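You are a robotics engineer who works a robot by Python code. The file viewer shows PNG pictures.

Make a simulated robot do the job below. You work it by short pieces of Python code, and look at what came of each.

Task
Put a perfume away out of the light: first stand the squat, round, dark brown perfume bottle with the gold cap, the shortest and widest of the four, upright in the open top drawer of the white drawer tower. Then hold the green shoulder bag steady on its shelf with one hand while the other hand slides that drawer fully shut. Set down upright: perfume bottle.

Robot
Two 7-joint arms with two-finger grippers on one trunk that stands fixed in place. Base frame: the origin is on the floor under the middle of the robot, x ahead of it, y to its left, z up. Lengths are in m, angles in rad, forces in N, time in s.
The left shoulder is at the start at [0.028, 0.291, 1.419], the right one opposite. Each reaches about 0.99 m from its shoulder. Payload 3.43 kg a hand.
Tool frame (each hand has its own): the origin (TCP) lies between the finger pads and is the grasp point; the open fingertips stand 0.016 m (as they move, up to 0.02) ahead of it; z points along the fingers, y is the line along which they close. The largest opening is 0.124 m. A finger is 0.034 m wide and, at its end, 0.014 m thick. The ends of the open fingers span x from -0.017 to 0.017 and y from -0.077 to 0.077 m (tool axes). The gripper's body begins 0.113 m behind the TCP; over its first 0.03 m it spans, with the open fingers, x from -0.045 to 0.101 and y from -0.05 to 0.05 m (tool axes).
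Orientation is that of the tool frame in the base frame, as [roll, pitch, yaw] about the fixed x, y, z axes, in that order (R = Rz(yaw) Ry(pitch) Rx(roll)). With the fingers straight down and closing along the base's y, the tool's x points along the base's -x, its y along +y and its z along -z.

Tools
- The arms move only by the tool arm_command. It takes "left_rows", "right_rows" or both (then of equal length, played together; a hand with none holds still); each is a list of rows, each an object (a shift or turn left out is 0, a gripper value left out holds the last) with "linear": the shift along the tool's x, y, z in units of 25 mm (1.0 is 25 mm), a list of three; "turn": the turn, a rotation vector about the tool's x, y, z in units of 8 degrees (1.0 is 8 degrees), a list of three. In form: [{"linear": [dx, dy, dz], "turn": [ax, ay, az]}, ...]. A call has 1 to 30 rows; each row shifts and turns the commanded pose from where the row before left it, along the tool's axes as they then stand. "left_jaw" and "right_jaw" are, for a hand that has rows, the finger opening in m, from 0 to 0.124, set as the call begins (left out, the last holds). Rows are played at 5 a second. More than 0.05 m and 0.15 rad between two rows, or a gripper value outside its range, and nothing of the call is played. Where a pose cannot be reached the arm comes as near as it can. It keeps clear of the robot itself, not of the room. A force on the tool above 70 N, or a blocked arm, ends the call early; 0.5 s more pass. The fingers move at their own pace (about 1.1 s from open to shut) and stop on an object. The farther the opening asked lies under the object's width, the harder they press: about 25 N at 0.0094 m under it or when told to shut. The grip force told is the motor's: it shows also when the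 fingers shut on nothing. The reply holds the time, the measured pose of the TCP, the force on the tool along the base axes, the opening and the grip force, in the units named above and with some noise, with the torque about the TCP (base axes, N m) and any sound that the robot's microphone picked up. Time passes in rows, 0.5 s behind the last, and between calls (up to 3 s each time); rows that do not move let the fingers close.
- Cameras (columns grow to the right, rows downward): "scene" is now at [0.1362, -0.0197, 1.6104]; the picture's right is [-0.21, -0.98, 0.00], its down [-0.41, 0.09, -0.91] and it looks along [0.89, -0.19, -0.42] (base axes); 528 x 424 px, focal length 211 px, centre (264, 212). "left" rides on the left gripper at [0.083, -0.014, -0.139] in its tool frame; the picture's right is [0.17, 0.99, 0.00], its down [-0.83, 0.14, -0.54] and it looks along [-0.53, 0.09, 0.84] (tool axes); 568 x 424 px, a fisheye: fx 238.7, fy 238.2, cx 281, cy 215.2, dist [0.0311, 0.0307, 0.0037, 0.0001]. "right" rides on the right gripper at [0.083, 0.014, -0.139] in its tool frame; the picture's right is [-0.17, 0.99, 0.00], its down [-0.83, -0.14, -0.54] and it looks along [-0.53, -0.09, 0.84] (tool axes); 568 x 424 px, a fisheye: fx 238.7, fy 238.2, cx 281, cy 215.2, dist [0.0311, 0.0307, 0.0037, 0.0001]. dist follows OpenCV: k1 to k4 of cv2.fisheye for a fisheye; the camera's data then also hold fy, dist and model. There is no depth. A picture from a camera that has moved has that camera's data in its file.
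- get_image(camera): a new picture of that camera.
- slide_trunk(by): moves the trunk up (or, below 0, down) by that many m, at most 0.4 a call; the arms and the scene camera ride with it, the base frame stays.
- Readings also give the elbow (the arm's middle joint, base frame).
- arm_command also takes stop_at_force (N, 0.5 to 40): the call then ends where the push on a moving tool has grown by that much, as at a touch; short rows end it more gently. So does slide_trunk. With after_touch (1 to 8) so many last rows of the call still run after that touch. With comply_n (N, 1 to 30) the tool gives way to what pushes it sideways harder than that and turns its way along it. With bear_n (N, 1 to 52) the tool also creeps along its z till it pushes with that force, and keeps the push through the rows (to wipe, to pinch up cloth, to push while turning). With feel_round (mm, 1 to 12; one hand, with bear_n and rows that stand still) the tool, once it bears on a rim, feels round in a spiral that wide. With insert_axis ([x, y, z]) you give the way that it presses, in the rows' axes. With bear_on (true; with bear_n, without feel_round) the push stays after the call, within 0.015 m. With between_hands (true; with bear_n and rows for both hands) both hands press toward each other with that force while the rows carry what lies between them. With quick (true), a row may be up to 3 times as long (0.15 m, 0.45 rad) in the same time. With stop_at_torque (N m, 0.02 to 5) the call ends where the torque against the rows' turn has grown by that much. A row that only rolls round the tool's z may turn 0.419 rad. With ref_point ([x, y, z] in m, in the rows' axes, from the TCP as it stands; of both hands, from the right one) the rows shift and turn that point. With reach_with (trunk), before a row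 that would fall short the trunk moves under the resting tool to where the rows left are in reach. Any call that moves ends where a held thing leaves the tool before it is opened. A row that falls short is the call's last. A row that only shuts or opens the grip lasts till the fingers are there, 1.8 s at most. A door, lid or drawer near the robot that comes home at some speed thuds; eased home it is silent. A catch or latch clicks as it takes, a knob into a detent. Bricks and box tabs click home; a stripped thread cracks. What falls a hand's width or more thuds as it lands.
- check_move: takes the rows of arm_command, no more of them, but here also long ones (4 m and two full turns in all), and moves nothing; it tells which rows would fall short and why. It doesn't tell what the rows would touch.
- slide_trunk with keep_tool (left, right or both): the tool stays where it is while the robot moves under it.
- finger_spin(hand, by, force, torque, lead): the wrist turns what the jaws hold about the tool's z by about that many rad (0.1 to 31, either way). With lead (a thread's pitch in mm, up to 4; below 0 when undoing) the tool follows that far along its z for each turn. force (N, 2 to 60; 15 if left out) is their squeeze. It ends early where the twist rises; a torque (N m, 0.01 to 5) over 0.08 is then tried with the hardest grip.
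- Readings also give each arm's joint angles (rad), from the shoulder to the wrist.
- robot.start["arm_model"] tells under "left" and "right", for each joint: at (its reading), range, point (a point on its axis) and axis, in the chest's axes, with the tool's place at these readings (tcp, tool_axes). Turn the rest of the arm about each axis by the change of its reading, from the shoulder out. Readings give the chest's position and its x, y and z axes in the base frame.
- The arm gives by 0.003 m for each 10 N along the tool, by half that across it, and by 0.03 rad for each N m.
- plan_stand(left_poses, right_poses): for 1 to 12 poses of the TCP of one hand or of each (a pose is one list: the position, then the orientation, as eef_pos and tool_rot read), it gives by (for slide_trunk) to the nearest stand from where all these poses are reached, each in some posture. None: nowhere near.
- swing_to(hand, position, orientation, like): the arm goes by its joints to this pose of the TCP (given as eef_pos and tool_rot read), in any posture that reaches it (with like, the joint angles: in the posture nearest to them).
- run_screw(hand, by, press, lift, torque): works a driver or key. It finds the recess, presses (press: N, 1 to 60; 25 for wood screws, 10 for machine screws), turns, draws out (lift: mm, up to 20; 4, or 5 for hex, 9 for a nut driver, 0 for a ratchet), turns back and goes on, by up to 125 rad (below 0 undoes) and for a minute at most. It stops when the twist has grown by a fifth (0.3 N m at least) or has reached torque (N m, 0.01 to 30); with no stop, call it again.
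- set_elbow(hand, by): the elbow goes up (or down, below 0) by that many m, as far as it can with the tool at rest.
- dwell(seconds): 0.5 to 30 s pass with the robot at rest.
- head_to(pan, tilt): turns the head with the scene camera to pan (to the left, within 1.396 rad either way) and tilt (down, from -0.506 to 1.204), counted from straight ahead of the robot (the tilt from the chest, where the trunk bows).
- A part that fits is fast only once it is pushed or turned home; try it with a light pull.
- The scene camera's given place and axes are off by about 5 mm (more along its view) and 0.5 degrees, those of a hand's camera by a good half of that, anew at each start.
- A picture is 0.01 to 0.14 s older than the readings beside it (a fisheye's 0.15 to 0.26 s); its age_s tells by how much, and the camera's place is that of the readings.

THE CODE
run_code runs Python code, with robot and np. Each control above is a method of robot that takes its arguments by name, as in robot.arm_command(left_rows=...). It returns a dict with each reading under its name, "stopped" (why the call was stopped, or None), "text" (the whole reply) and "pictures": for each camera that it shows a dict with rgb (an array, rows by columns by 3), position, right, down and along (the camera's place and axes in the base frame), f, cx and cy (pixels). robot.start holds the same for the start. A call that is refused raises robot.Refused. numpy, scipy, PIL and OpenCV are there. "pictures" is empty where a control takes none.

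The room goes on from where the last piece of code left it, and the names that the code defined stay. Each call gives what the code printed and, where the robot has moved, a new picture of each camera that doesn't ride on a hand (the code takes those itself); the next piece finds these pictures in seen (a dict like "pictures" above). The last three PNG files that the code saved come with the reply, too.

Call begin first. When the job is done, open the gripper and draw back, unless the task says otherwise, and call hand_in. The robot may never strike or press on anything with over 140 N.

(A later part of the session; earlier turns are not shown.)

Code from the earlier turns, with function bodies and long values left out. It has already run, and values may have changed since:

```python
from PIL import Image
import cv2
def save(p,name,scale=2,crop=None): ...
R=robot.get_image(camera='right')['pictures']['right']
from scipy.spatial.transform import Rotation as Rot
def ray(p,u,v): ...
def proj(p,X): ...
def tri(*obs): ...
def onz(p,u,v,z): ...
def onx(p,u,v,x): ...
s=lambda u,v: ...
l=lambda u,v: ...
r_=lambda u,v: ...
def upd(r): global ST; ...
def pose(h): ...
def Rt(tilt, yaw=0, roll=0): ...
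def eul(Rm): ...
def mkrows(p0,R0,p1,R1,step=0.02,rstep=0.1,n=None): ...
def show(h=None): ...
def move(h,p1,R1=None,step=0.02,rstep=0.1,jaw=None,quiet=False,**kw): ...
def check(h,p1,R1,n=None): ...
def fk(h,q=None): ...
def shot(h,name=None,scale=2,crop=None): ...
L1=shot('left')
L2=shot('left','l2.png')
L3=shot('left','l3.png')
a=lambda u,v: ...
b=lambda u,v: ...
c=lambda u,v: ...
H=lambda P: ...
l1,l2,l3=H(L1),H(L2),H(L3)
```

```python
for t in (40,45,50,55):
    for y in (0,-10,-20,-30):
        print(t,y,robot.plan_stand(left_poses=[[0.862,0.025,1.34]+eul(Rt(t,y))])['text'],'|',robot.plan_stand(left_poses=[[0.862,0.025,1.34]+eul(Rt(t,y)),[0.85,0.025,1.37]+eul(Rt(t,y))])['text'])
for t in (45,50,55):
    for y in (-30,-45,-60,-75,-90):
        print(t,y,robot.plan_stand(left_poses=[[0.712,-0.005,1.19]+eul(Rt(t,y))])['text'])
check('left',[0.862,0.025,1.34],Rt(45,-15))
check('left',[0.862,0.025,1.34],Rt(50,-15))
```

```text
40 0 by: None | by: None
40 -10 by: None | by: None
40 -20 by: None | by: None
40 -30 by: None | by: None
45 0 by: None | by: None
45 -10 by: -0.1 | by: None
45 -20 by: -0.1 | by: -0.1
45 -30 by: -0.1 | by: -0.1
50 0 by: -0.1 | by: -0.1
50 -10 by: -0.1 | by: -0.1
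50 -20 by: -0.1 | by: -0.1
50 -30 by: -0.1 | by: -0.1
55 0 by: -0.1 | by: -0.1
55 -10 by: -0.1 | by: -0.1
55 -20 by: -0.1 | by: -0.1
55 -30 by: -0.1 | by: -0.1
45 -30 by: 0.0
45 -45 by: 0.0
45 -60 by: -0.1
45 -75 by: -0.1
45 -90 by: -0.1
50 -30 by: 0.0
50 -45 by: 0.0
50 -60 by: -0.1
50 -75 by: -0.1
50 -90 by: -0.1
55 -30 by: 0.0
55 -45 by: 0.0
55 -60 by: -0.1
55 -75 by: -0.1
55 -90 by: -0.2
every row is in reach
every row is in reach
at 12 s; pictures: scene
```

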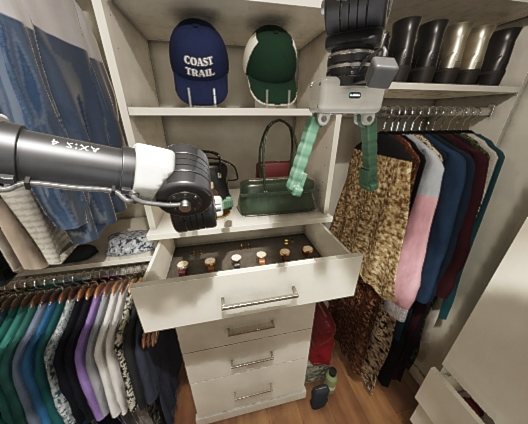

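```python
r=move('left',[0.68,0.05,1.48],Rt(48,-15))
r=upd(robot.slide_trunk(by=-0.1)); show(); print(r['text'])
for t in (40,43,45,48):
    for y in (-10,-20):
        print(t,y,end=' '); check('left',[0.862,0.025,1.36],Rt(t,y))
print(fk('left')[0])
```

```text
left pos [0.6801, 0.0513, 1.4788] rot [-3.14, -0.839, -0.265] F [-0.7, -0.7, 0.0] M [0.01, -0.02, -0.03] w 0.1242 gf 0.1 q [2.545, 0.253, -1.831, 1.501, -1.1, 0.009, -0.506] elb [0.3171, 0.3578, 1.6714]
stopped: None chest [0.0091, 0.0002, 1.4229] t 13.9
left pos [0.6784, 0.0503, 1.3816] rot [3.141, -0.841, -0.268] F [0.1, 0.1, 0.7] M [0.02, -0.04, 0.02] w 0.1242 gf 0.0 q [2.594, 0.288, -1.412, 1.574, -1.464, -0.188, -0.517] elb [0.3892, 0.3696, 1.5135]
right pos [0.5142, -0.2164, 1.2836] rot [3.139, -0.228, -3.141] F [0.0, -0.6, 0.1] M [-0.04, -0.05, 0.0] w 0.1239 gf 0.1 q [2.962, 0.22, -2.316, 1.484, -1.461, 1.124, 2.44] elb [0.3174, -0.3549, 1.5974]
stopped: None chest [0.0545, 0.0001, 1.3169] t 15.6
clock: 15.6
left_eef_pos: [0.6784, 0.0503, 1.3816]
left_tool_rot: [3.141, -0.841, -0.268]
left_ft_force: [0.1, 0.1, 0.7]
left_moment: [0.02, -0.04, 0.02]
left_grip_width: 0.1242
left_gripper_force: 0.0
left_joint angles: [2.594, 0.288, -1.412, 1.574, -1.464, -0.188, -0.517]
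left_elbow: [0.3892, 0.3696, 1.5135]
right_eef_pos: [0.5142, -0.2164, 1.2836]
right_tool_rot: [3.139, -0.228, -3.141]
right_ft_force: [0.0, -0.6, 0.1]
right_moment: [-0.04, -0.05, 0.0]
right_grip_width: 0.1239
right_gripper_force: 0.1
right_joint angles: [2.962, 0.22, -2.316, 1.484, -1.461, 1.124, 2.44]
right_elbow: [0.3174, -0.3549, 1.5974]
trunk travel left (down, up): [-0.463, 0.128]
chest position: [0.0545, 0.0001, 1.3169]
chest axes: [[0.8955, 0.0, -0.4451], [0.0, 1.0, 0.0], [0.4451, 0.0, 0.8955]]
head pan, tilt: [-0.208, 0.431]
the right hand was carried 0.049 m aside
40 -10 left hand would fall short: row 5 (row 5: the arm would meet the robot's body; short by 0.037 m and 0.035 rad; the last pose is in reach with the trunk moved by 0.1 m; with reach_with the robot looks for a place from which the rows are in reach)
40 -20 left hand would fall short: row 5 (row 5: the arm would meet the robot's body; short by 0.028 m and 0.017 rad; another posture of the arm reaches the last pose; with reach_with the robot looks for a place from which the rows are in reach)
43 -10 left hand would fall short: row 5 (row 5: the arm would meet the robot's body; short by 0.025 m and 0.017 rad; no clear posture reaches the last pose from here; it does with the tool turned by [0.105, -0.209, 0.122] rad about the base axes; with reach_with the robot looks for a place from which the rows are in reach)
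43 -20 left hand would fall short: row 5 (row 5: the arm would meet the robot's body; short by 0.012 m and 0.0 rad; another posture of the arm reaches the last pose; with reach_with the robot looks for a place from which the rows are in reach)
45 -10 left hand would fall short: row 5 (row 5: the arm would meet the robot's body; short by 0.012 m and 0.0 rad; the last pose is in reach with the trunk moved by 0.1 m; with reach_with the robot looks for a place from which the rows are in reach)
45 -20 every row is in reach
48 -10 every row is in reach
48 -20 every row is in reach
[[0.0724 0.2162 1.308 ]
 [0.0724 0.2911 1.308 ]
 [0.1661 0.3239 1.367 ]
 [0.3896 0.37   1.5136]
 [0.4571 0.1185 1.6075]
 [0.5033 0.0982 1.5451]
 [0.5428 0.0875 1.5083]
 [0.6793 0.0506 1.3814]]
at 16 s; pictures: scene
```

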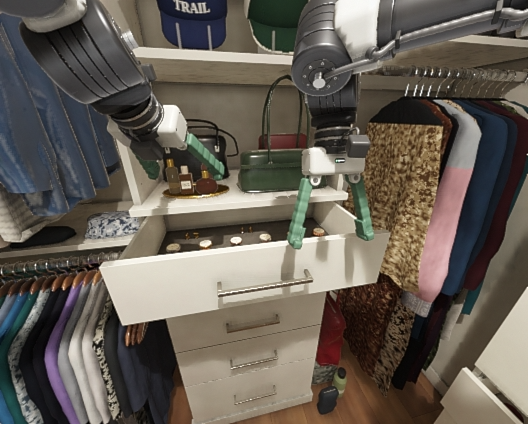

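```python
S1=seen['scene']
r=upd(robot.slide_trunk(by=0.06)); show(); print(r['text'].split('\n')[-3:])
for t in (40,43,45,48):
    for y in (-10,-20):
        print(t,y,end=' '); check('left',[0.862,0.025,1.36],Rt(t,y))
print(fk('left')[0])
```

```text
left pos [0.6817, 0.0499, 1.4371] rot [3.141, -0.837, -0.267] F [0.6, -0.1, 0.5] M [0.0, 0.04, 0.01] w 0.1242 gf 0.0 q [2.426, 0.276, -1.388, 1.51, -1.457, -0.234, -0.583] elb [0.3799, 0.3663, 1.5621]
right pos [0.5165, -0.2172, 1.3399] rot [-3.141, -0.233, 3.142] F [-0.2, -1.4, 0.5] M [0.0, 0.01, 0.02] w 0.1239 gf 0.0 q [2.812, 0.168, -2.379, 1.393, -1.456, 1.152, 2.374] elb [0.3107, -0.3346, 1.659]
stopped: None chest [0.0361, 0.0003, 1.3801] t 16.9
['chest position: [0.0361, 0.0003, 1.3801]', 'chest axes: [[0.9402, 0.0, -0.3405], [0.0, 1.0, 0.0001], [0.3405, -0.0001, 0.9402]]', 'head pan, tilt: [-0.208, 0.431]']
40 -10 left hand would fall short: row 5 (row 5: the arm would meet the robot's body; short by 0.03 m and 0.017 rad; the last pose is in reach with the trunk moved by 0.05 m; with reach_with the robot looks for a place from which the rows are in reach)
40 -20 left hand would fall short: row 5 (row 5: the arm would meet the robot's body; short by 0.026 m and 0.017 rad; the last pose is in reach with the trunk moved by -0.05 m; with reach_with the robot looks for a place from which the rows are in reach)
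43 -10 left hand would fall short: row 5 (row 5: the arm would meet the robot's body; short by 0.019 m and 0.017 rad; no clear posture reaches the last pose from here; it does with the tool turned by [0.105, -0.209, 0.122] rad about the base axes; with reach_with the robot looks for a place from which the rows are in reach)
43 -20 left hand would fall short: row 5 (row 5: the arm would meet the robot's body; short by 0.008 m and 0.0 rad; another posture of the arm reaches the last pose; with reach_with the robot looks for a place from which the rows are in reach)
45 -10 left hand would fall short: row 5 (row 5: the arm would meet the robot's body; short by 0.009 m and 0.0 rad; another posture of the arm reaches the last pose; with reach_with the robot looks for a place from which the rows are in reach)
45 -20 every row is in reach
48 -10 every row is in reach
48 -20 every row is in reach
[[0.0549 0.2164 1.3733]
 [0.0549 0.2913 1.3733]
 [0.152  0.3227 1.4273]
 [0.3831 0.3657 1.5625]
 [0.4639 0.1212 1.6641]
 [0.5072 0.0988 1.6004]
 [0.5466 0.0881 1.5636]
 [0.683  0.0511 1.4366]]
at 17 s; pictures: scene
```

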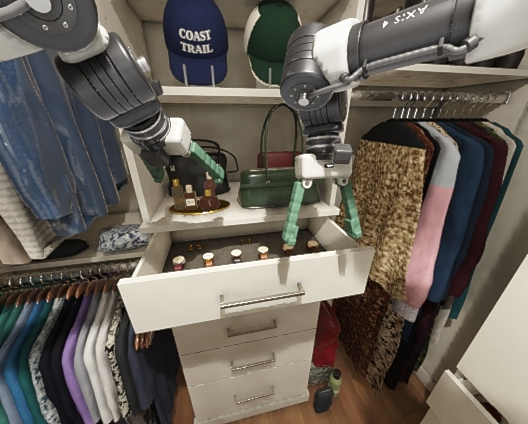

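```python
S2=seen['scene']
Rd=np.array([[-1,0,0],[0,1,0],[0,0,-1.]])
check('right',[0.50,-0.27,1.40],Rd)
r=move('right',[0.50,-0.27,1.40],Rd)
rows=[{'linear':[0,0,0],'turn':[0,0,-180/8/15]}]*15
print(robot.check_move(right_rows=rows)['text'])
```

```text
right hand would fall short: row 3 (row 3: joint 1, 5 at its end (1 is at the shoulder); short by 0.011 m and 0.017 rad; the last pose is in reach with the trunk moved by 0.05 m; with reach_with the robot looks for a place from which the rows are in reach)
right pos [0.5015, -0.2603, 1.3927] rot [3.138, -0.034, 3.14] F [0.6, -0.2, -1.1] M [0.0, 0.02, 0.0] w 0.1239 gf 0.1 q [2.971, 0.363, -2.281, 1.576, -1.443, 0.977, 2.47] elb [0.2525, -0.4051, 1.6855]
stopped: None chest [0.035, 0.0002, 1.3788] t 18.4
  >> right hand out of reach, approached as far as the arm can: row 5 (row 5: joint 1, 5 at its end (1 is at the shoulder); short by 0.012 m and 0.035 rad)
every row is in reach
at 18 s; pictures: scene
```

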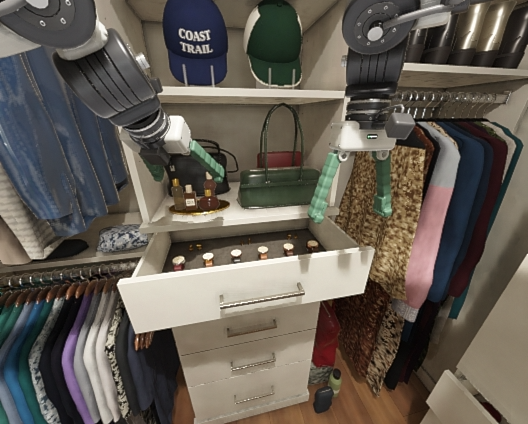

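```python
r=upd(robot.arm_command(right_rows=rows)); show('right')
check('right',[0.66,-0.27,1.42],Rt(60))
r=move('right',[0.66,-0.27,1.42],Rt(60))
R1=shot('right','r1.png')
L4=shot('left','l4.png')
```

```text
right pos [0.502, -0.261, 1.3916] rot [3.14, 0.031, -0.001] F [-0.5, 0.7, -0.3] M [0.0, -0.02, -0.01] w 0.1239 gf 0.0 q [2.958, 0.37, -2.264, 1.58, -1.454, 0.958, -0.668] elb [0.2551, -0.4044, 1.682]
stopped: None chest [0.0331, 0.0005, 1.3813] t 21.9
every row is in reach
right pos [0.6592, -0.2678, 1.42] rot [-3.133, -1.044, -0.011] F [0.5, 0.0, 0.0] M [-0.01, 0.0, 0.01] w 0.1239 gf 0.1 q [2.765, 0.721, -1.936, 2.033, -1.183, -0.347, -0.295] elb [0.2665, -0.5228, 1.5974]
stopped: None chest [0.0344, 0.0003, 1.3811] t 24.6
at 26 s; pictures: scene, r1.png, l4.png
```

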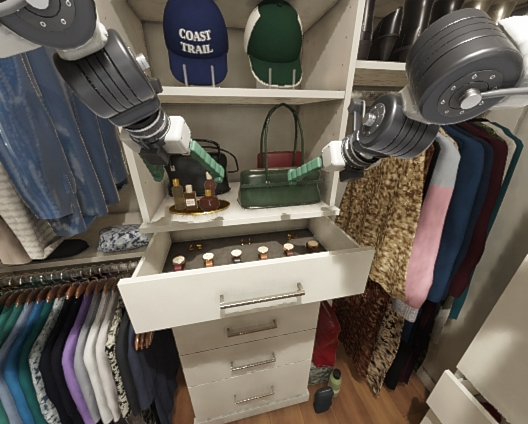

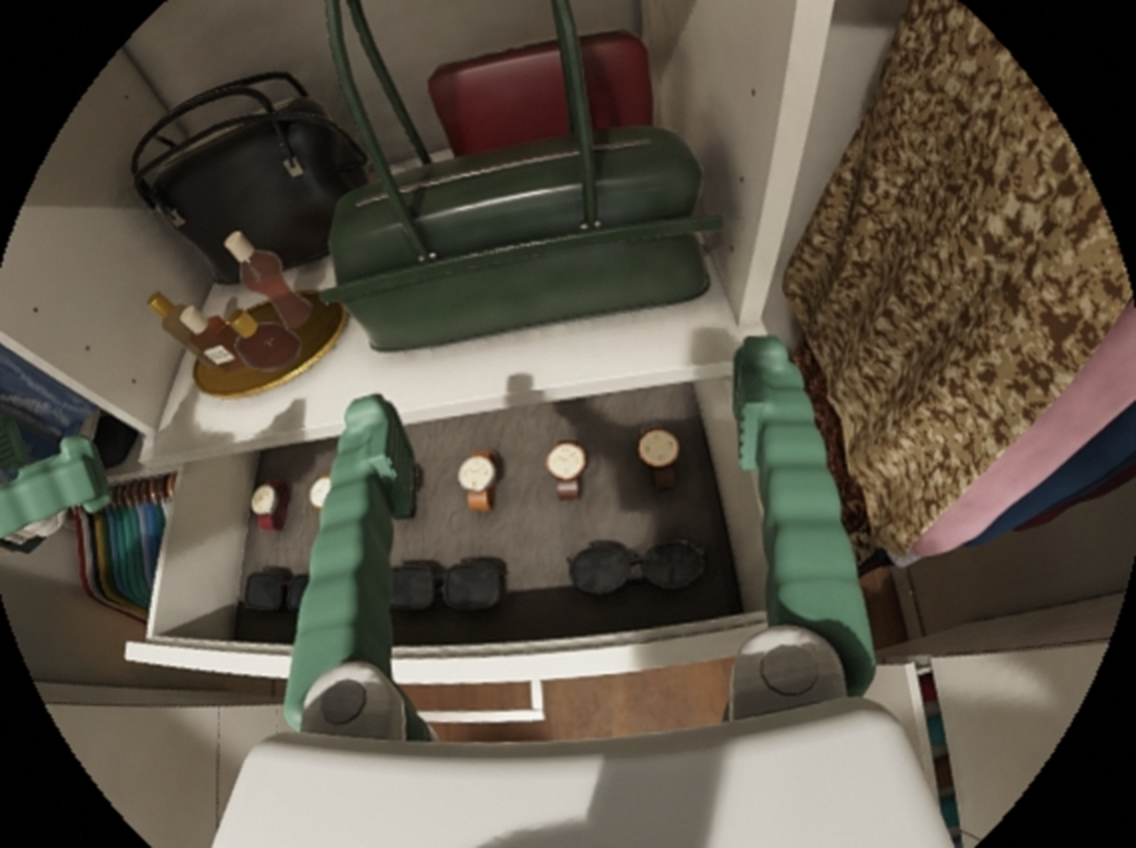

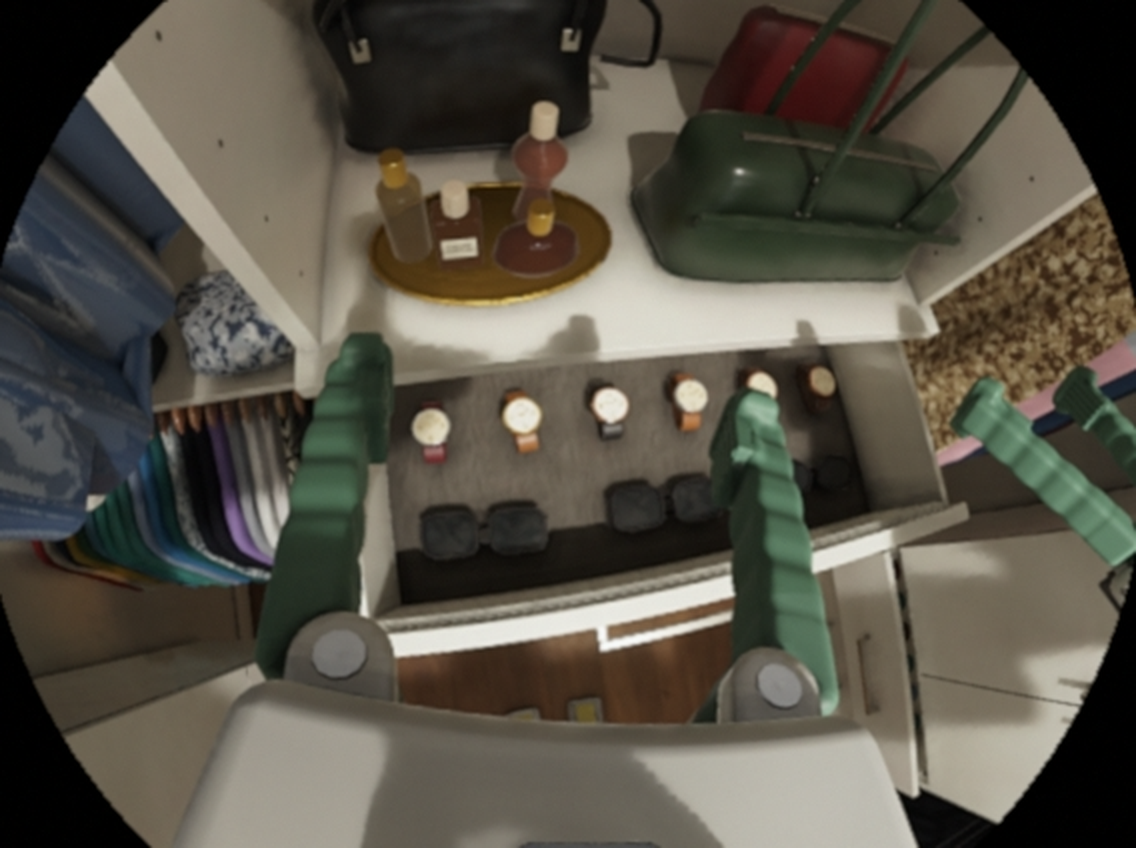

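```python
from scipy.optimize import least_squares
l4,r1=H(L4),H(R1)
def wc(o,rad=14):
    p,u,v=o
    g=p['rgb'].astype(float).mean(2); ui,vi=int(round(u)),int(round(v))
    w=g[vi-rad:vi+rad+1,ui-rad:ui+rad+1]; th=(np.median(w)+g[vi-2:vi+3,ui-2:ui+3].mean())/2
    n,lab,st,ce=cv2.connectedComponentsWithStats((w>th).astype('uint8'))
    k=lab[rad,rad]
    if k==0: return o
    c_=ce[k]+[ui-rad,vi-rad]
    return o if np.hypot(*(c_-[u,v]))>2 else (p,*c_)
OBS={
'w1':[s(291,697),l(541,491),r_(843,437),l1(481,324),l3(393,548),l4(431,427),r1(264,499)],
'w2':[s(399,683),l(476,482),l1(570,334),l2(460,386),l3(508,564),l4(521,414)],
'w3':[s(504,669),l(412,473),r_(720,457),l1(658,348),l2(568,401),l3(622,576),l4(609,404)],
'w4':[s(605,657),r_(653,466),l1(738,363),l2(672,418),l4(690,396),r1(477,473)],
'w5':[s(698,646),r_(584,475),l1(808,378),r1(566,461)],
'w6':[s(790,635),l(244,447),r_(517,484),l1(869,390),l2(842,442),l3(885,584),l4(822,380),r1(659,449)],
'cap':[s(399,438),l(440,640),a(718,445),b(618,326),c(626,402),l4(541,208),r1(240,318)],
'sqcap':[s(329,423),l(485,658),a(408,295),b(200,168),c(230,225),l4(454,189),r1(190,313)],
'pinkcap':[s(403,372),l(428,688),a(818,98),l3(602,180),l4(545,110),r1(234,240)],
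'tallcap':[l(516,680),a(205,118),l2(326,37),l3(417,189),l4(391,158),r1(157,299)],
'body':[s(404,484),l(445,607),a(660,620),b(620,560),c(575,645),l4(537,247),r1(269,347)],
'dTL':[s(85,785),l(638,420),r_(966,330),l2(162,604),r1(126,658)],
'dTR':[s(1003,655),l(125,355),r_(393,408),l1(983,561),l2(972,664),l4(968,518)],
'hL':[s(450,872),l(452,330),r_(775,288),l1(590,578),l4(604,646)],
'hR':[s(750,822),l(291,314),r_(590,311),r1(539,716)],
'shL':[s(155,575),l(608,568),r_(942,486),l1(366,238),l2(195,288),l3(236,424)],
'shR':[s(888,510),l(152,494),r_(440,560),l1(996,362),l2(1001,413),l3(1034,520),l4(938,329)],
'rivL':[s(622,407),l1(891,200),l2(857,207),l3(896,343),l4(805,215),r1(428,258)],
'rivR':[l1(981,240),l2(992,264),l3(1004,376),l4(902,225),r1(591,225)],
'flR':[l1(886,530),l2(860,614),l3(936,757),l4(870,512),r1(743,612)],
'flL':[l1(403,481),l4(402,604),r1(235,638)],
'g1R':[l1(536,443),l2(418,518),l4(517,528)],
'g2L':[l1(657,455),l2(565,533),l4(636,506),r_(709,384)],
'g2R':[l2(643,540),r1(473,584)],
'g3L':[l1(815,474),r1(600,568)],
's2':[l1(568,373),l2(460,431),l3(506,611),l4(528,450)],
's3':[l1(651,383),l2(563,442),l3(617,619),l4(612,438)],
}
for k in OBS:
    if k[0]=='w': OBS[k]=[wc(o) if o[0].get('model') else o for o in OBS[k]]
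def camname(p):
    if p.get('model')!='fisheye': return 2
    return 1 if any(p is q for q in RIGHTS) else 0
RIGHTS=[R,R1]
def corr(p,x):
    M=np.array([p['right'],p['down'],p['along']]).T
    q=dict(p);q['position']=p['position']+M@x[:3];M2=M@Rot.from_rotvec(x[3:6]).as_matrix()
    q['right'],q['down'],q['along']=M2.T
    return q
def BA():
    global CX,PT,IMC
    names=list(OBS);ims=[]
    for k in names:
        for o in OBS[k]:
            if not any(o[0] is q for q in ims): ims.append(o[0])
    idx=lambda p:[i for i,q in enumerate(ims) if q is p][0]
    oo=[(j,idx(o[0]),np.array(o[1:])) for j,k in enumerate(names) for o in OBS[k]]
    ni=len(ims)
    x0=np.concatenate([np.zeros(18+6*ni)]+[tri(*OBS[k])[0] for k in names])
    def res(x):
        cs=[corr(p,x[6*camname(p):6*camname(p)+6]+x[18+6*i:24+6*i]) for i,p in enumerate(ims)]
        P=x[18+6*ni:].reshape(-1,3)
        e=[(proj(cs[i],P[j])-uv)/0.7 for j,i,uv in oo]
        return np.concatenate(e+[x[:18]/np.array([.003]*3+[.005]*3+[.003]*3+[.005]*3+[.005]*3+[.009]*3),x[18:18+6*ni]/np.tile([.0007]*3+[.002]*3,ni)])
    so=least_squares(res,x0,loss='soft_l1',x_scale=0.003)
    x=so.x;CX=x[:18].reshape(3,6);PT=dict(zip(names,x[18+6*ni:].reshape(-1,3)))
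    e=res(x)[:2*len(oo)].reshape(-1,2)*0.7
    print(CX);print(x[18:18+6*ni].reshape(-1,6))
    for j,k in enumerate(names): print(k,PT[k],np.round([np.linalg.norm(e[n]) for n,o in enumerate(oo) if o[0]==j],1))
BA()
```

```text
[[ 0.002   0.0022 -0.0015 -0.0023 -0.0028  0.0072]
 [-0.0005 -0.0028 -0.0012 -0.002  -0.0001 -0.0002]
 [ 0.0016  0.0034  0.0048 -0.0025  0.0035 -0.0041]]
[[ 0.      0.0001  0.0001 -0.0001  0.0002 -0.0002]
 [-0.0001 -0.0001 -0.0002  0.0003 -0.0005  0.0005]
 [ 0.0003 -0.     -0.     -0.0006  0.0012  0.0001]
 [-0.0007  0.0008 -0.0029 -0.01   -0.0029  0.0031]
 [ 0.0006  0.0003  0.0005  0.0003  0.0004 -0.0011]
 [-0.0001 -0.0002  0.0002  0.0001  0.0009 -0.0032]
 [-0.0003 -0.0001 -0.      0.0003 -0.0012 -0.0001]
 [ 0.0004 -0.0006  0.0002  0.0011  0.0005  0.0014]]
w1 [0.7699 0.1299 1.1371] [0.3 0.2 0.5 0.5 0.2 0.1 0.2]
w2 [0.7713 0.0383 1.1358] [0.4 0.2 1.1 0.2 0.5 0.2]
w3 [ 0.7709 -0.0534  1.1371] [0.1 0.2 0.3 0.9 0.3 0.4 0.2]
w4 [ 0.7713 -0.1453  1.1359] [0.3 0.1 0.6 0.2 0.2 0.3]
w5 [ 0.7719 -0.2378  1.1344] [0.4 0.1 0.1 0.1]
w6 [ 0.772  -0.3299  1.135 ] [0.1 0.2 0.2 0.4 0.1 0.2 0.2 0.4]
cap [0.8646 0.0219 1.3321] [0.3 0.9 1.8 0.8 0.4 0.2 0.8]
sqcap [0.8765 0.0816 1.3452] [0.2 0.4 2.  0.6 0.3 0.2 0.6]
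pinkcap [0.9192 0.0148 1.3746] [0.2 0.7 1.3 0.9 0.9 0.6]
tallcap [0.8949 0.1221 1.3626] [0.7 0.6 0.1 0.3 0.4 0.3]
body [0.8636 0.0217 1.2852] [0.3 0.5 2.7 0.2 0.4 0.3 0. ]
dTL [0.5736 0.2048 1.2367] [0.2 1.4 0.6 0.6 0.7]
dTR [ 0.5739 -0.4016  1.2395] [0.7 0.7 1.6 0.5 0.5 0.7]
hL [ 0.5389 -0.0006  1.1578] [0.5 0.1 0.8 0.5 0.3]
hR [ 0.5383 -0.1996  1.1593] [0.7 0.5 0.5 0.4]
shL [0.7835 0.22   1.2574] [1.3 1.4 1.1 0.3 0.3 1. ]
shR [ 0.7857 -0.4223  1.2564] [0.4 0.4 3.  1.2 1.3 0.5 0.7]
rivL [ 0.8432 -0.1778  1.3538] [0.4 1.5 0.5 0.4 0.5 0.1]
rivR [ 0.8448 -0.2938  1.353 ] [1.2 0.6 0.2 0.2 0.1]
flR [ 0.6026 -0.3865  1.1008] [2.1 1.3 1.  0.9 1.6]
flL [0.607  0.1865 1.1005] [0.7 3.3 0.7]
g1R [0.6608 0.0588 1.1205] [0.1 0.5 0.5]
g2L [ 0.6647 -0.0647  1.1193] [0.2 0.7 0.4 1.1]
g2R [ 0.6637 -0.1332  1.1143] [0.4 0.5]
g3L [ 0.6652 -0.2584  1.1176] [0. 0.]
s2 [0.7395 0.0353 1.113 ] [0.3 0.2 0.1 0.5]
s3 [ 0.7415 -0.0545  1.1131] [0.2 0.1 0.2 0.2]
at 26 s; pictures: none, as the robot has not moved
```

```python
def cc(p,h): return corr(p,CX[{'left':0,'right':1,'scene':2}[h]])
def projN(p,X):
    d=X-p['position']; c0,c1,c2=d@p['right'],d@p['down'],d@p['along']
    if p.get('model')=='fisheye':
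        r=np.hypot(c0,c1)+1e-12; t=np.arctan2(r,c2); k=p['dist']
        td=t*(1+k[0]*t**2+k[1]*t**4+k[2]*t**6+k[3]*t**8)
        return p['cx']+p['f']*td*c0/r,p['cy']+p['fy']*td*c1/r
    return p['cx']+p['f']*c0/c2,p['cy']+p['f']*c1/c2
def ortho(p,z,xr,yr,res=0.0005,gain=1.6):
    xs=np.arange(xr[1],xr[0],-res);ys=np.arange(yr[1],yr[0],-res)
    X=np.stack(list(np.meshgrid(xs,ys,indexing='ij'))+[np.full((len(xs),len(ys)),z)],-1)
    u,v=projN(p,X)
    im=cv2.remap(p['rgb'].astype('uint8'),u.astype('float32'),v.astype('float32'),cv2.INTER_CUBIC)
    im=np.clip(im*gain,0,255).astype('uint8')
    f=lambda x,y:(int((yr[1]-y)/res),int((xr[1]-x)/res))
    return im,f
ims=[]
for p,h in((L2,'left'),(L4,'left')):
    im,f=ortho(cc(p,h),1.113,(0.6,0.82),(-0.3,0.2))
    for ctr in((0.712,-0.006),(0.712,-0.192)):
        cv2.circle(im,f(*ctr),int(0.033/0.0005),(255,0,0),1)
    ims.append(im)
Image.fromarray(np.vstack(ims)).save('o.png')
```

```text
at 26 s; pictures: o.png
```

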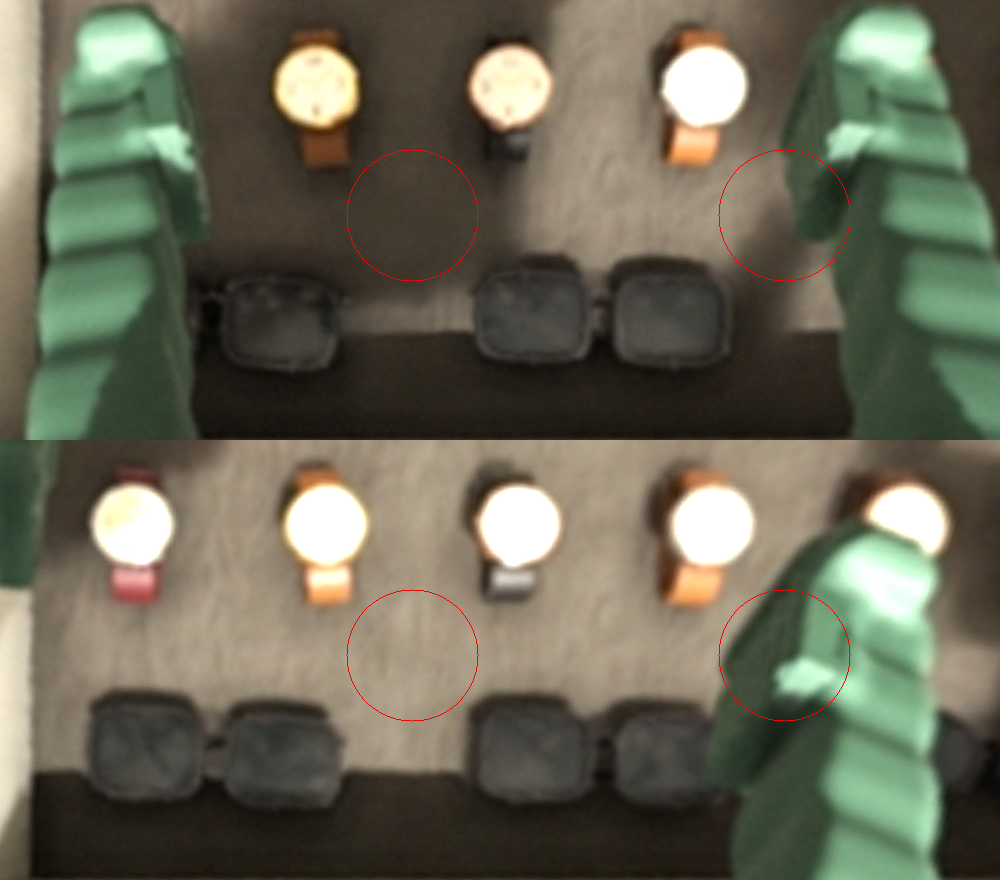

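```python
CAP=PT['cap'].copy()
Rg=Rt(48,-18); fw=np.array([np.cos(np.radians(-18)),np.sin(np.radians(-18)),0])
G=np.array([CAP[0],CAP[1],1.334])-0.0035*fw
pre=G-0.055*Rg[:,2]
print(G,pre)
check('left',G,Rg)
r=move('left',pre+[0,0,0.005],Rg,step=0.015,jaw=0.038)
L5=shot('left','l5.png'); 
R2=shot('right'); RIGHTS.append(R2); save(R2,'r2.png',5,(30,70,230,230))
print(fk('left')[0])
```

```text
[0.8613 0.023  1.334 ] [0.8224 0.0356 1.3708]
every row is in reach
left pos [0.8233, 0.0364, 1.377] rot [3.139, -0.833, -0.307] F [-0.6, 0.2, 0.3] M [-0.01, 0.01, 0.0] w 0.0375 gf 0.1 q [2.375, 0.11, -1.707, 0.986, -1.056, -0.049, -0.935] elb [0.4056, 0.2986, 1.5348]
stopped: None chest [0.0347, 0.0002, 1.3771] t 28.2
[[0.0535 0.2163 1.3702]
 [0.0535 0.2912 1.3702]
 [0.1567 0.3038 1.4203]
 [0.4026 0.3018 1.5349]
 [0.5955 0.1131 1.5966]
 [0.6494 0.0924 1.5409]
 [0.6881 0.08   1.5038]
 [0.8218 0.0372 1.3758]]
at 29 s; pictures: scene, l5.png, r2.png
```

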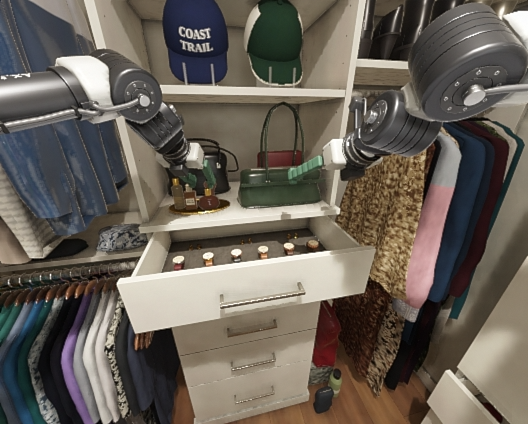

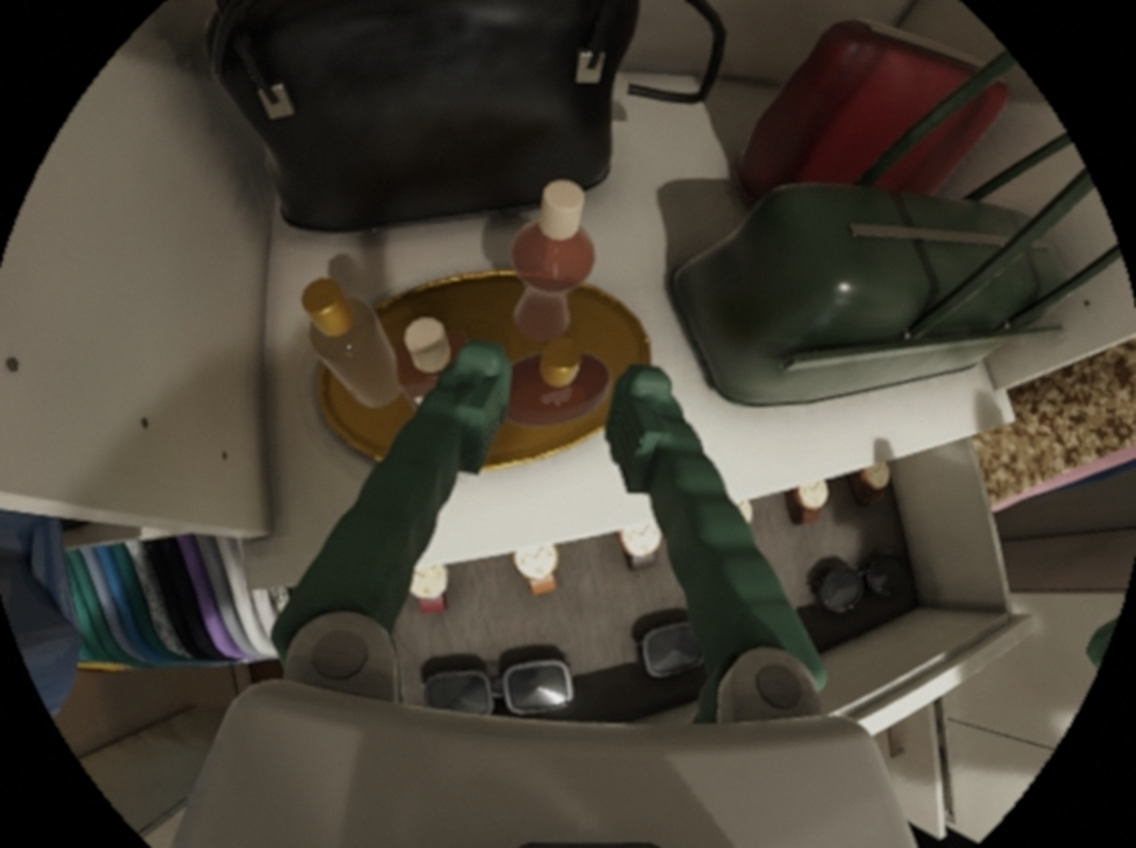

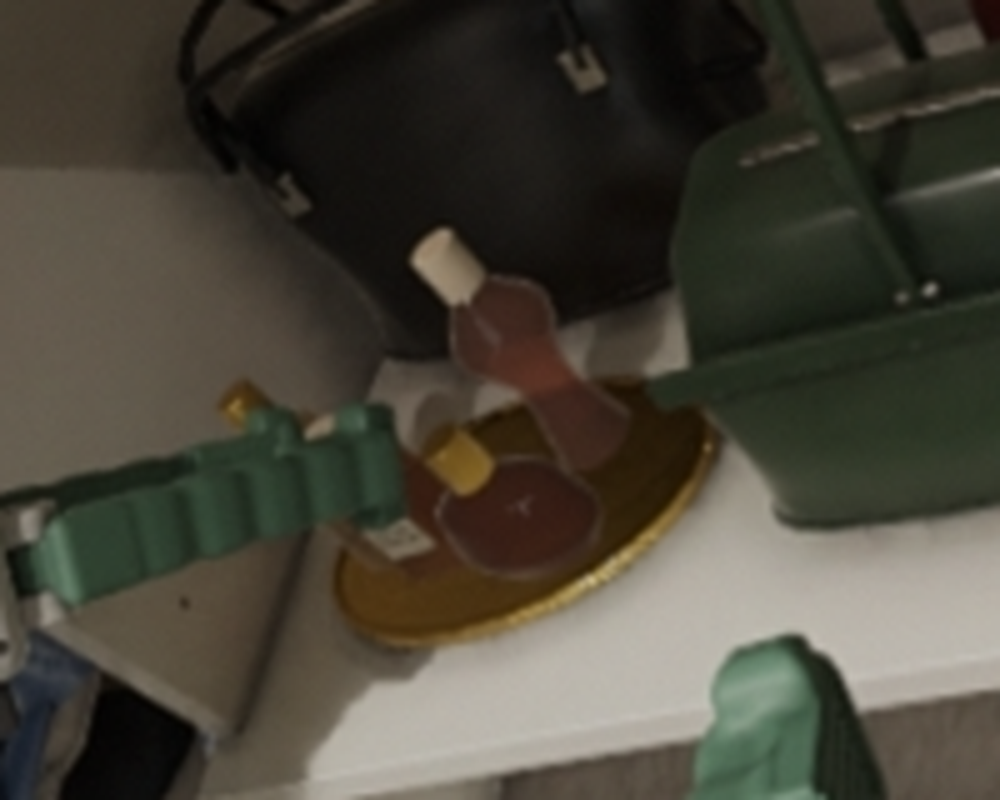

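```python
save(L5,'a.png',8,(220,140,350,260))
for k in('cap','sqcap','pinkcap','tallcap','body'): print(k,(proj(cc(L5,'left'),PT[k])+.5-[220,140])*8,(proj(cc(L5,'left'),PT[k])+.5)*2)
p,Rm=pose('left')
for d in ([0,0,0],[0.017,0.019,0.02],[0.017,-0.019,0.02],[-0.017,0.019,0.02],[-0.017,-0.019,0.02]): print(d,(proj(cc(L5,'left'),p+Rm@np.array(d))+.5-[220,140])*8,(proj(cc(R2,'right'),p+Rm@np.array(d))+.5-[30,70])*5)
print(Rm.T@(CAP-p))
```

```text
cap [473.1237 284.6145] [558.2809 351.1536]
sqcap [-69.9171 218.4653] [422.5207 334.6163]
pinkcap [ 482.185  -328.5069] [560.5462 197.8733]
tallcap [-480.481    60.0505] [319.8798 295.0126]
body [438.2804 428.4937] [549.5701 387.1234]
[0, 0, 0] [460.8939 528.0587] [294.0128 466.1269]
[0.017, 0.019, 0.02] [695.9289 290.0936] [368.4943 402.4755]
[0.017, -0.019, 0.02] [285.0434 229.3948] [307.0702 404.9633]
[-0.017, 0.019, 0.02] [624.841  597.1328] [383.254  505.0247]
[-0.017, -0.019, 0.02] [248.618  546.1065] [322.157  502.1423]
[-0.0038  0.0012  0.0626]
at 29 s; pictures: a.png
```

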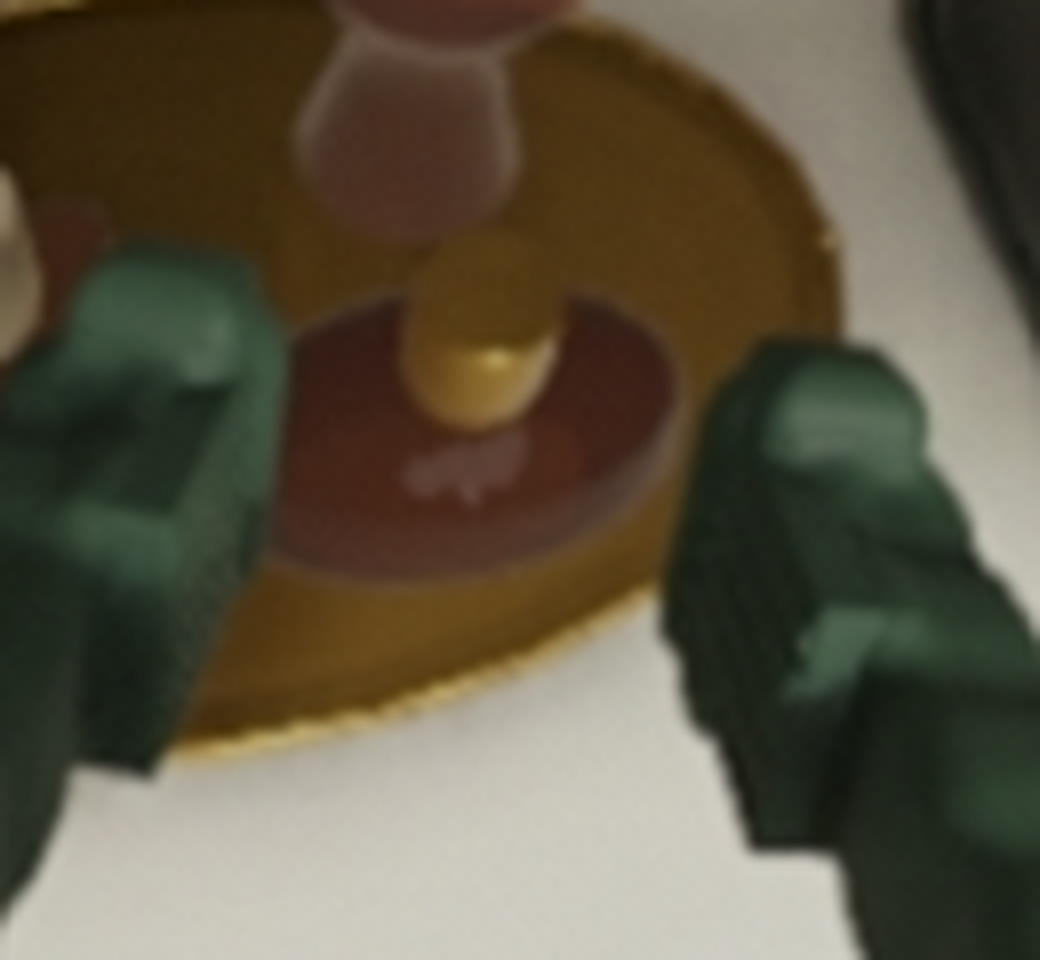

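```python
G=G+np.array([-0.0005,-0.0005,0])
r=move('left',G+[0,0,0.001],Rg,step=0.005,stop_at_force=4)
L6=shot('left'); save(L6,'a.png',6,(200,140,370,280))
R3=shot('right'); RIGHTS.append(R3); save(R3,'r2.png',8,(70,110,190,210))
S3=robot.get_image(camera='scene')['pictures']['scene']; save(S3,'s.png',10,(155,140,245,225))
```

```text
left pos [0.8585, 0.0243, 1.3333] rot [3.14, -0.843, -0.315] F [0.4, -0.2, 0.8] M [-0.01, 0.01, 0.03] w 0.0375 gf 0.0 q [2.29, 0.024, -1.756, 0.81, -0.956, -0.023, -1.021] elb [0.418, 0.2686, 1.5037]
stopped: None chest [0.0344, 0.0004, 1.3771] t 32.2
at 33 s; pictures: scene, a.png, r2.png, s.png
```

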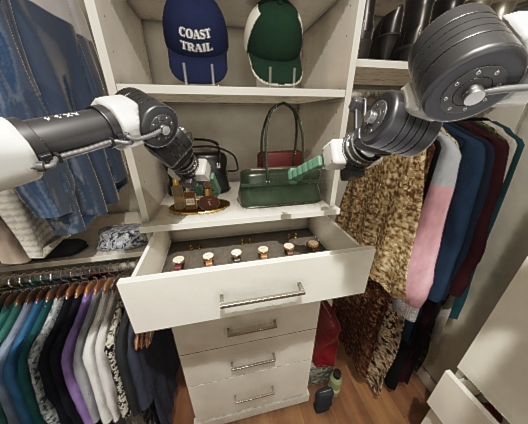

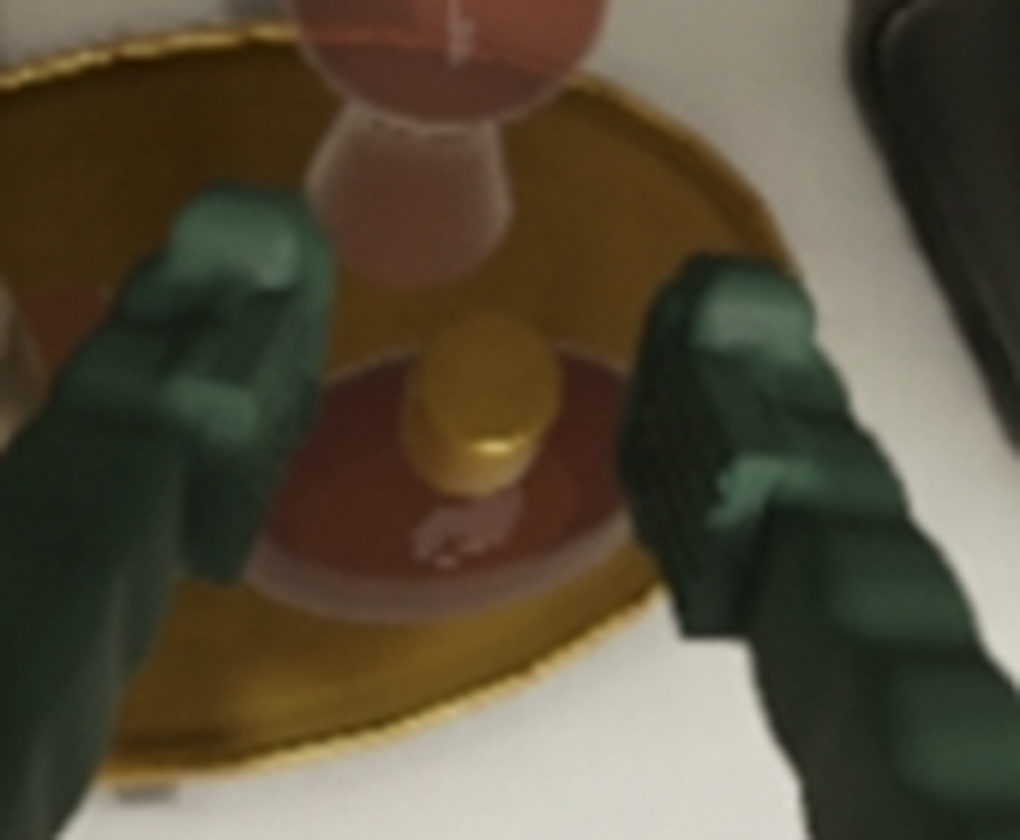

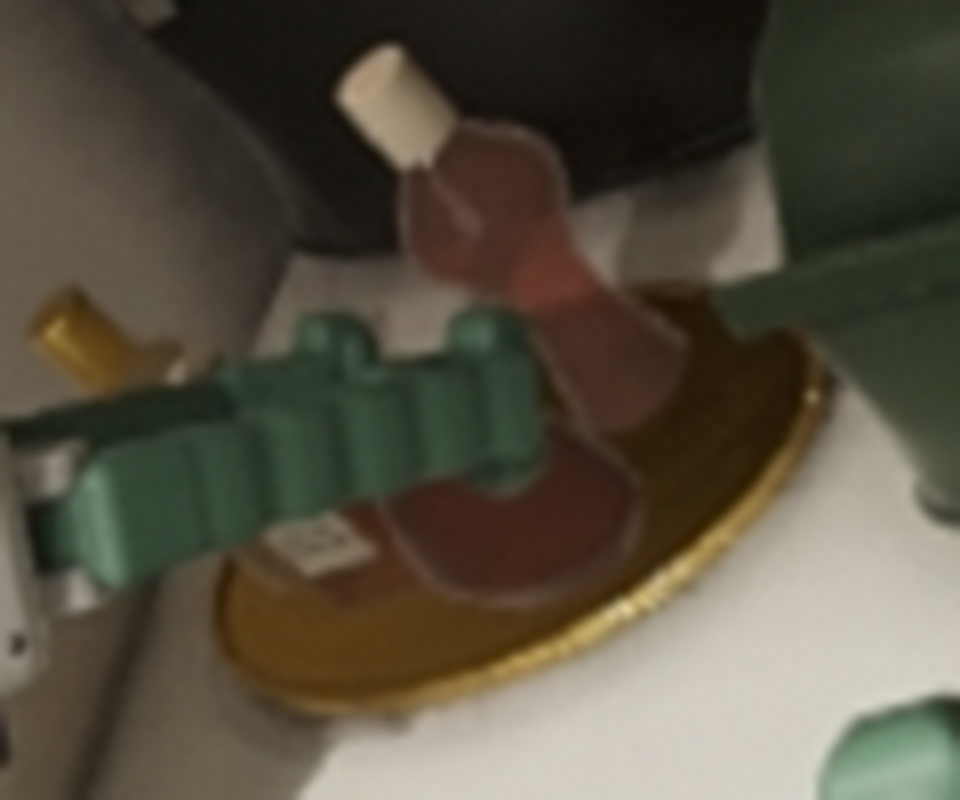

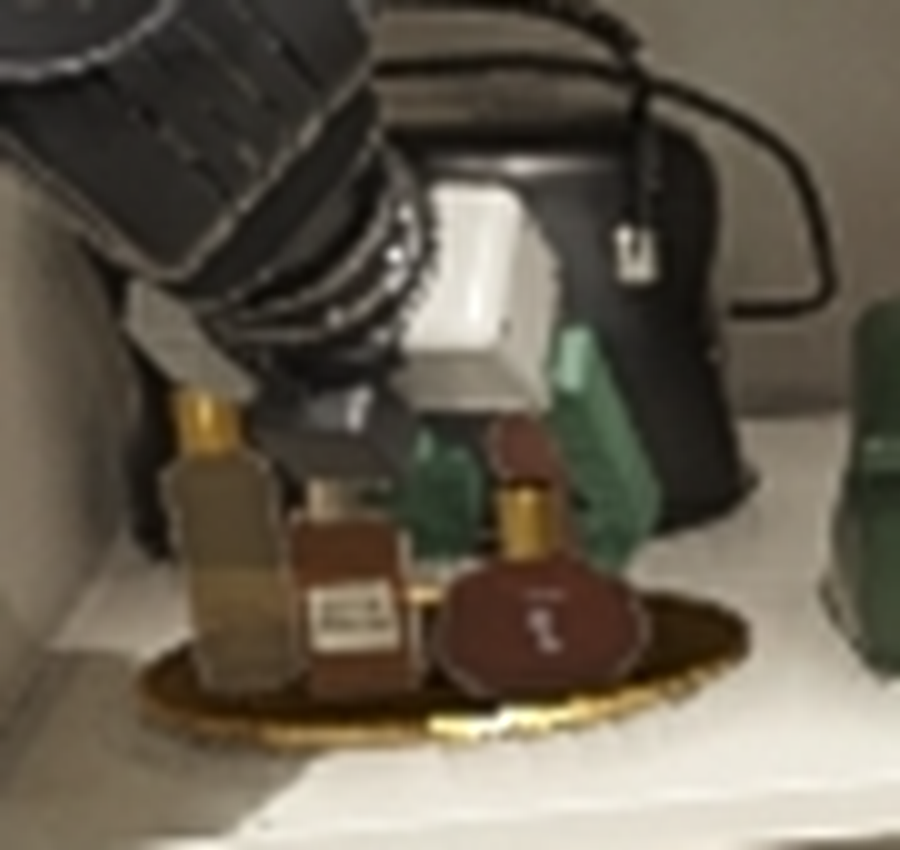

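```python
p,Rm=pose('left')
tgt=p+0.0015*Rm[:,1]+0.0015*fw+[0,0,0.003]
r=move('left',tgt,Rm,step=0.002)
Z={'linear':[0,0,0],'turn':[0,0,0]}
r=upd(robot.arm_command(left_rows=[Z]*3,left_jaw=0.026)); show('left')
L7=shot('left'); save(L7,'b.png',6,(200,140,370,280))
r=upd(robot.arm_command(left_rows=[Z]*6,left_jaw=0.006)); show('left')
L8=shot('left'); save(L8,'a.png',6,(200,140,370,280))
S3=robot.get_image(camera='scene')['pictures']['scene']; save(S3,'s.png',10,(155,140,245,225))
```

```text
left pos [0.8607, 0.0212, 1.3365] rot [3.139, -0.839, -0.314] F [0.5, -0.2, 0.1] M [0.03, -0.01, -0.03] w 0.0375 gf 0.0 q [2.293, 0.012, -1.759, 0.787, -0.958, -0.012, -1.028] elb [0.4157, 0.2633, 1.5026]
stopped: None chest [0.0345, 0.0003, 1.3771] t 34.1
left pos [0.8607, 0.0212, 1.3366] rot [3.139, -0.839, -0.314] F [-0.8, -0.4, -1.3] M [-0.02, 0.0, 0.0] w 0.0255 gf 0.0 q [2.293, 0.012, -1.758, 0.787, -0.958, -0.012, -1.028] elb [0.4157, 0.2633, 1.5026]
stopped: None chest [0.0345, 0.0003, 1.3771] t 35.0
left pos [0.8608, 0.0213, 1.3365] rot [3.139, -0.839, -0.314] F [0.5, -0.3, 0.3] M [-0.03, 0.01, 0.0] w 0.0184 gf 25.0 q [2.293, 0.014, -1.758, 0.787, -0.958, -0.012, -1.028] elb [0.4167, 0.2643, 1.5051]
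stopped: None chest [0.0345, 0.0003, 1.3771] t 37.3
at 38 s; pictures: scene, b.png, a.png, s.png
```

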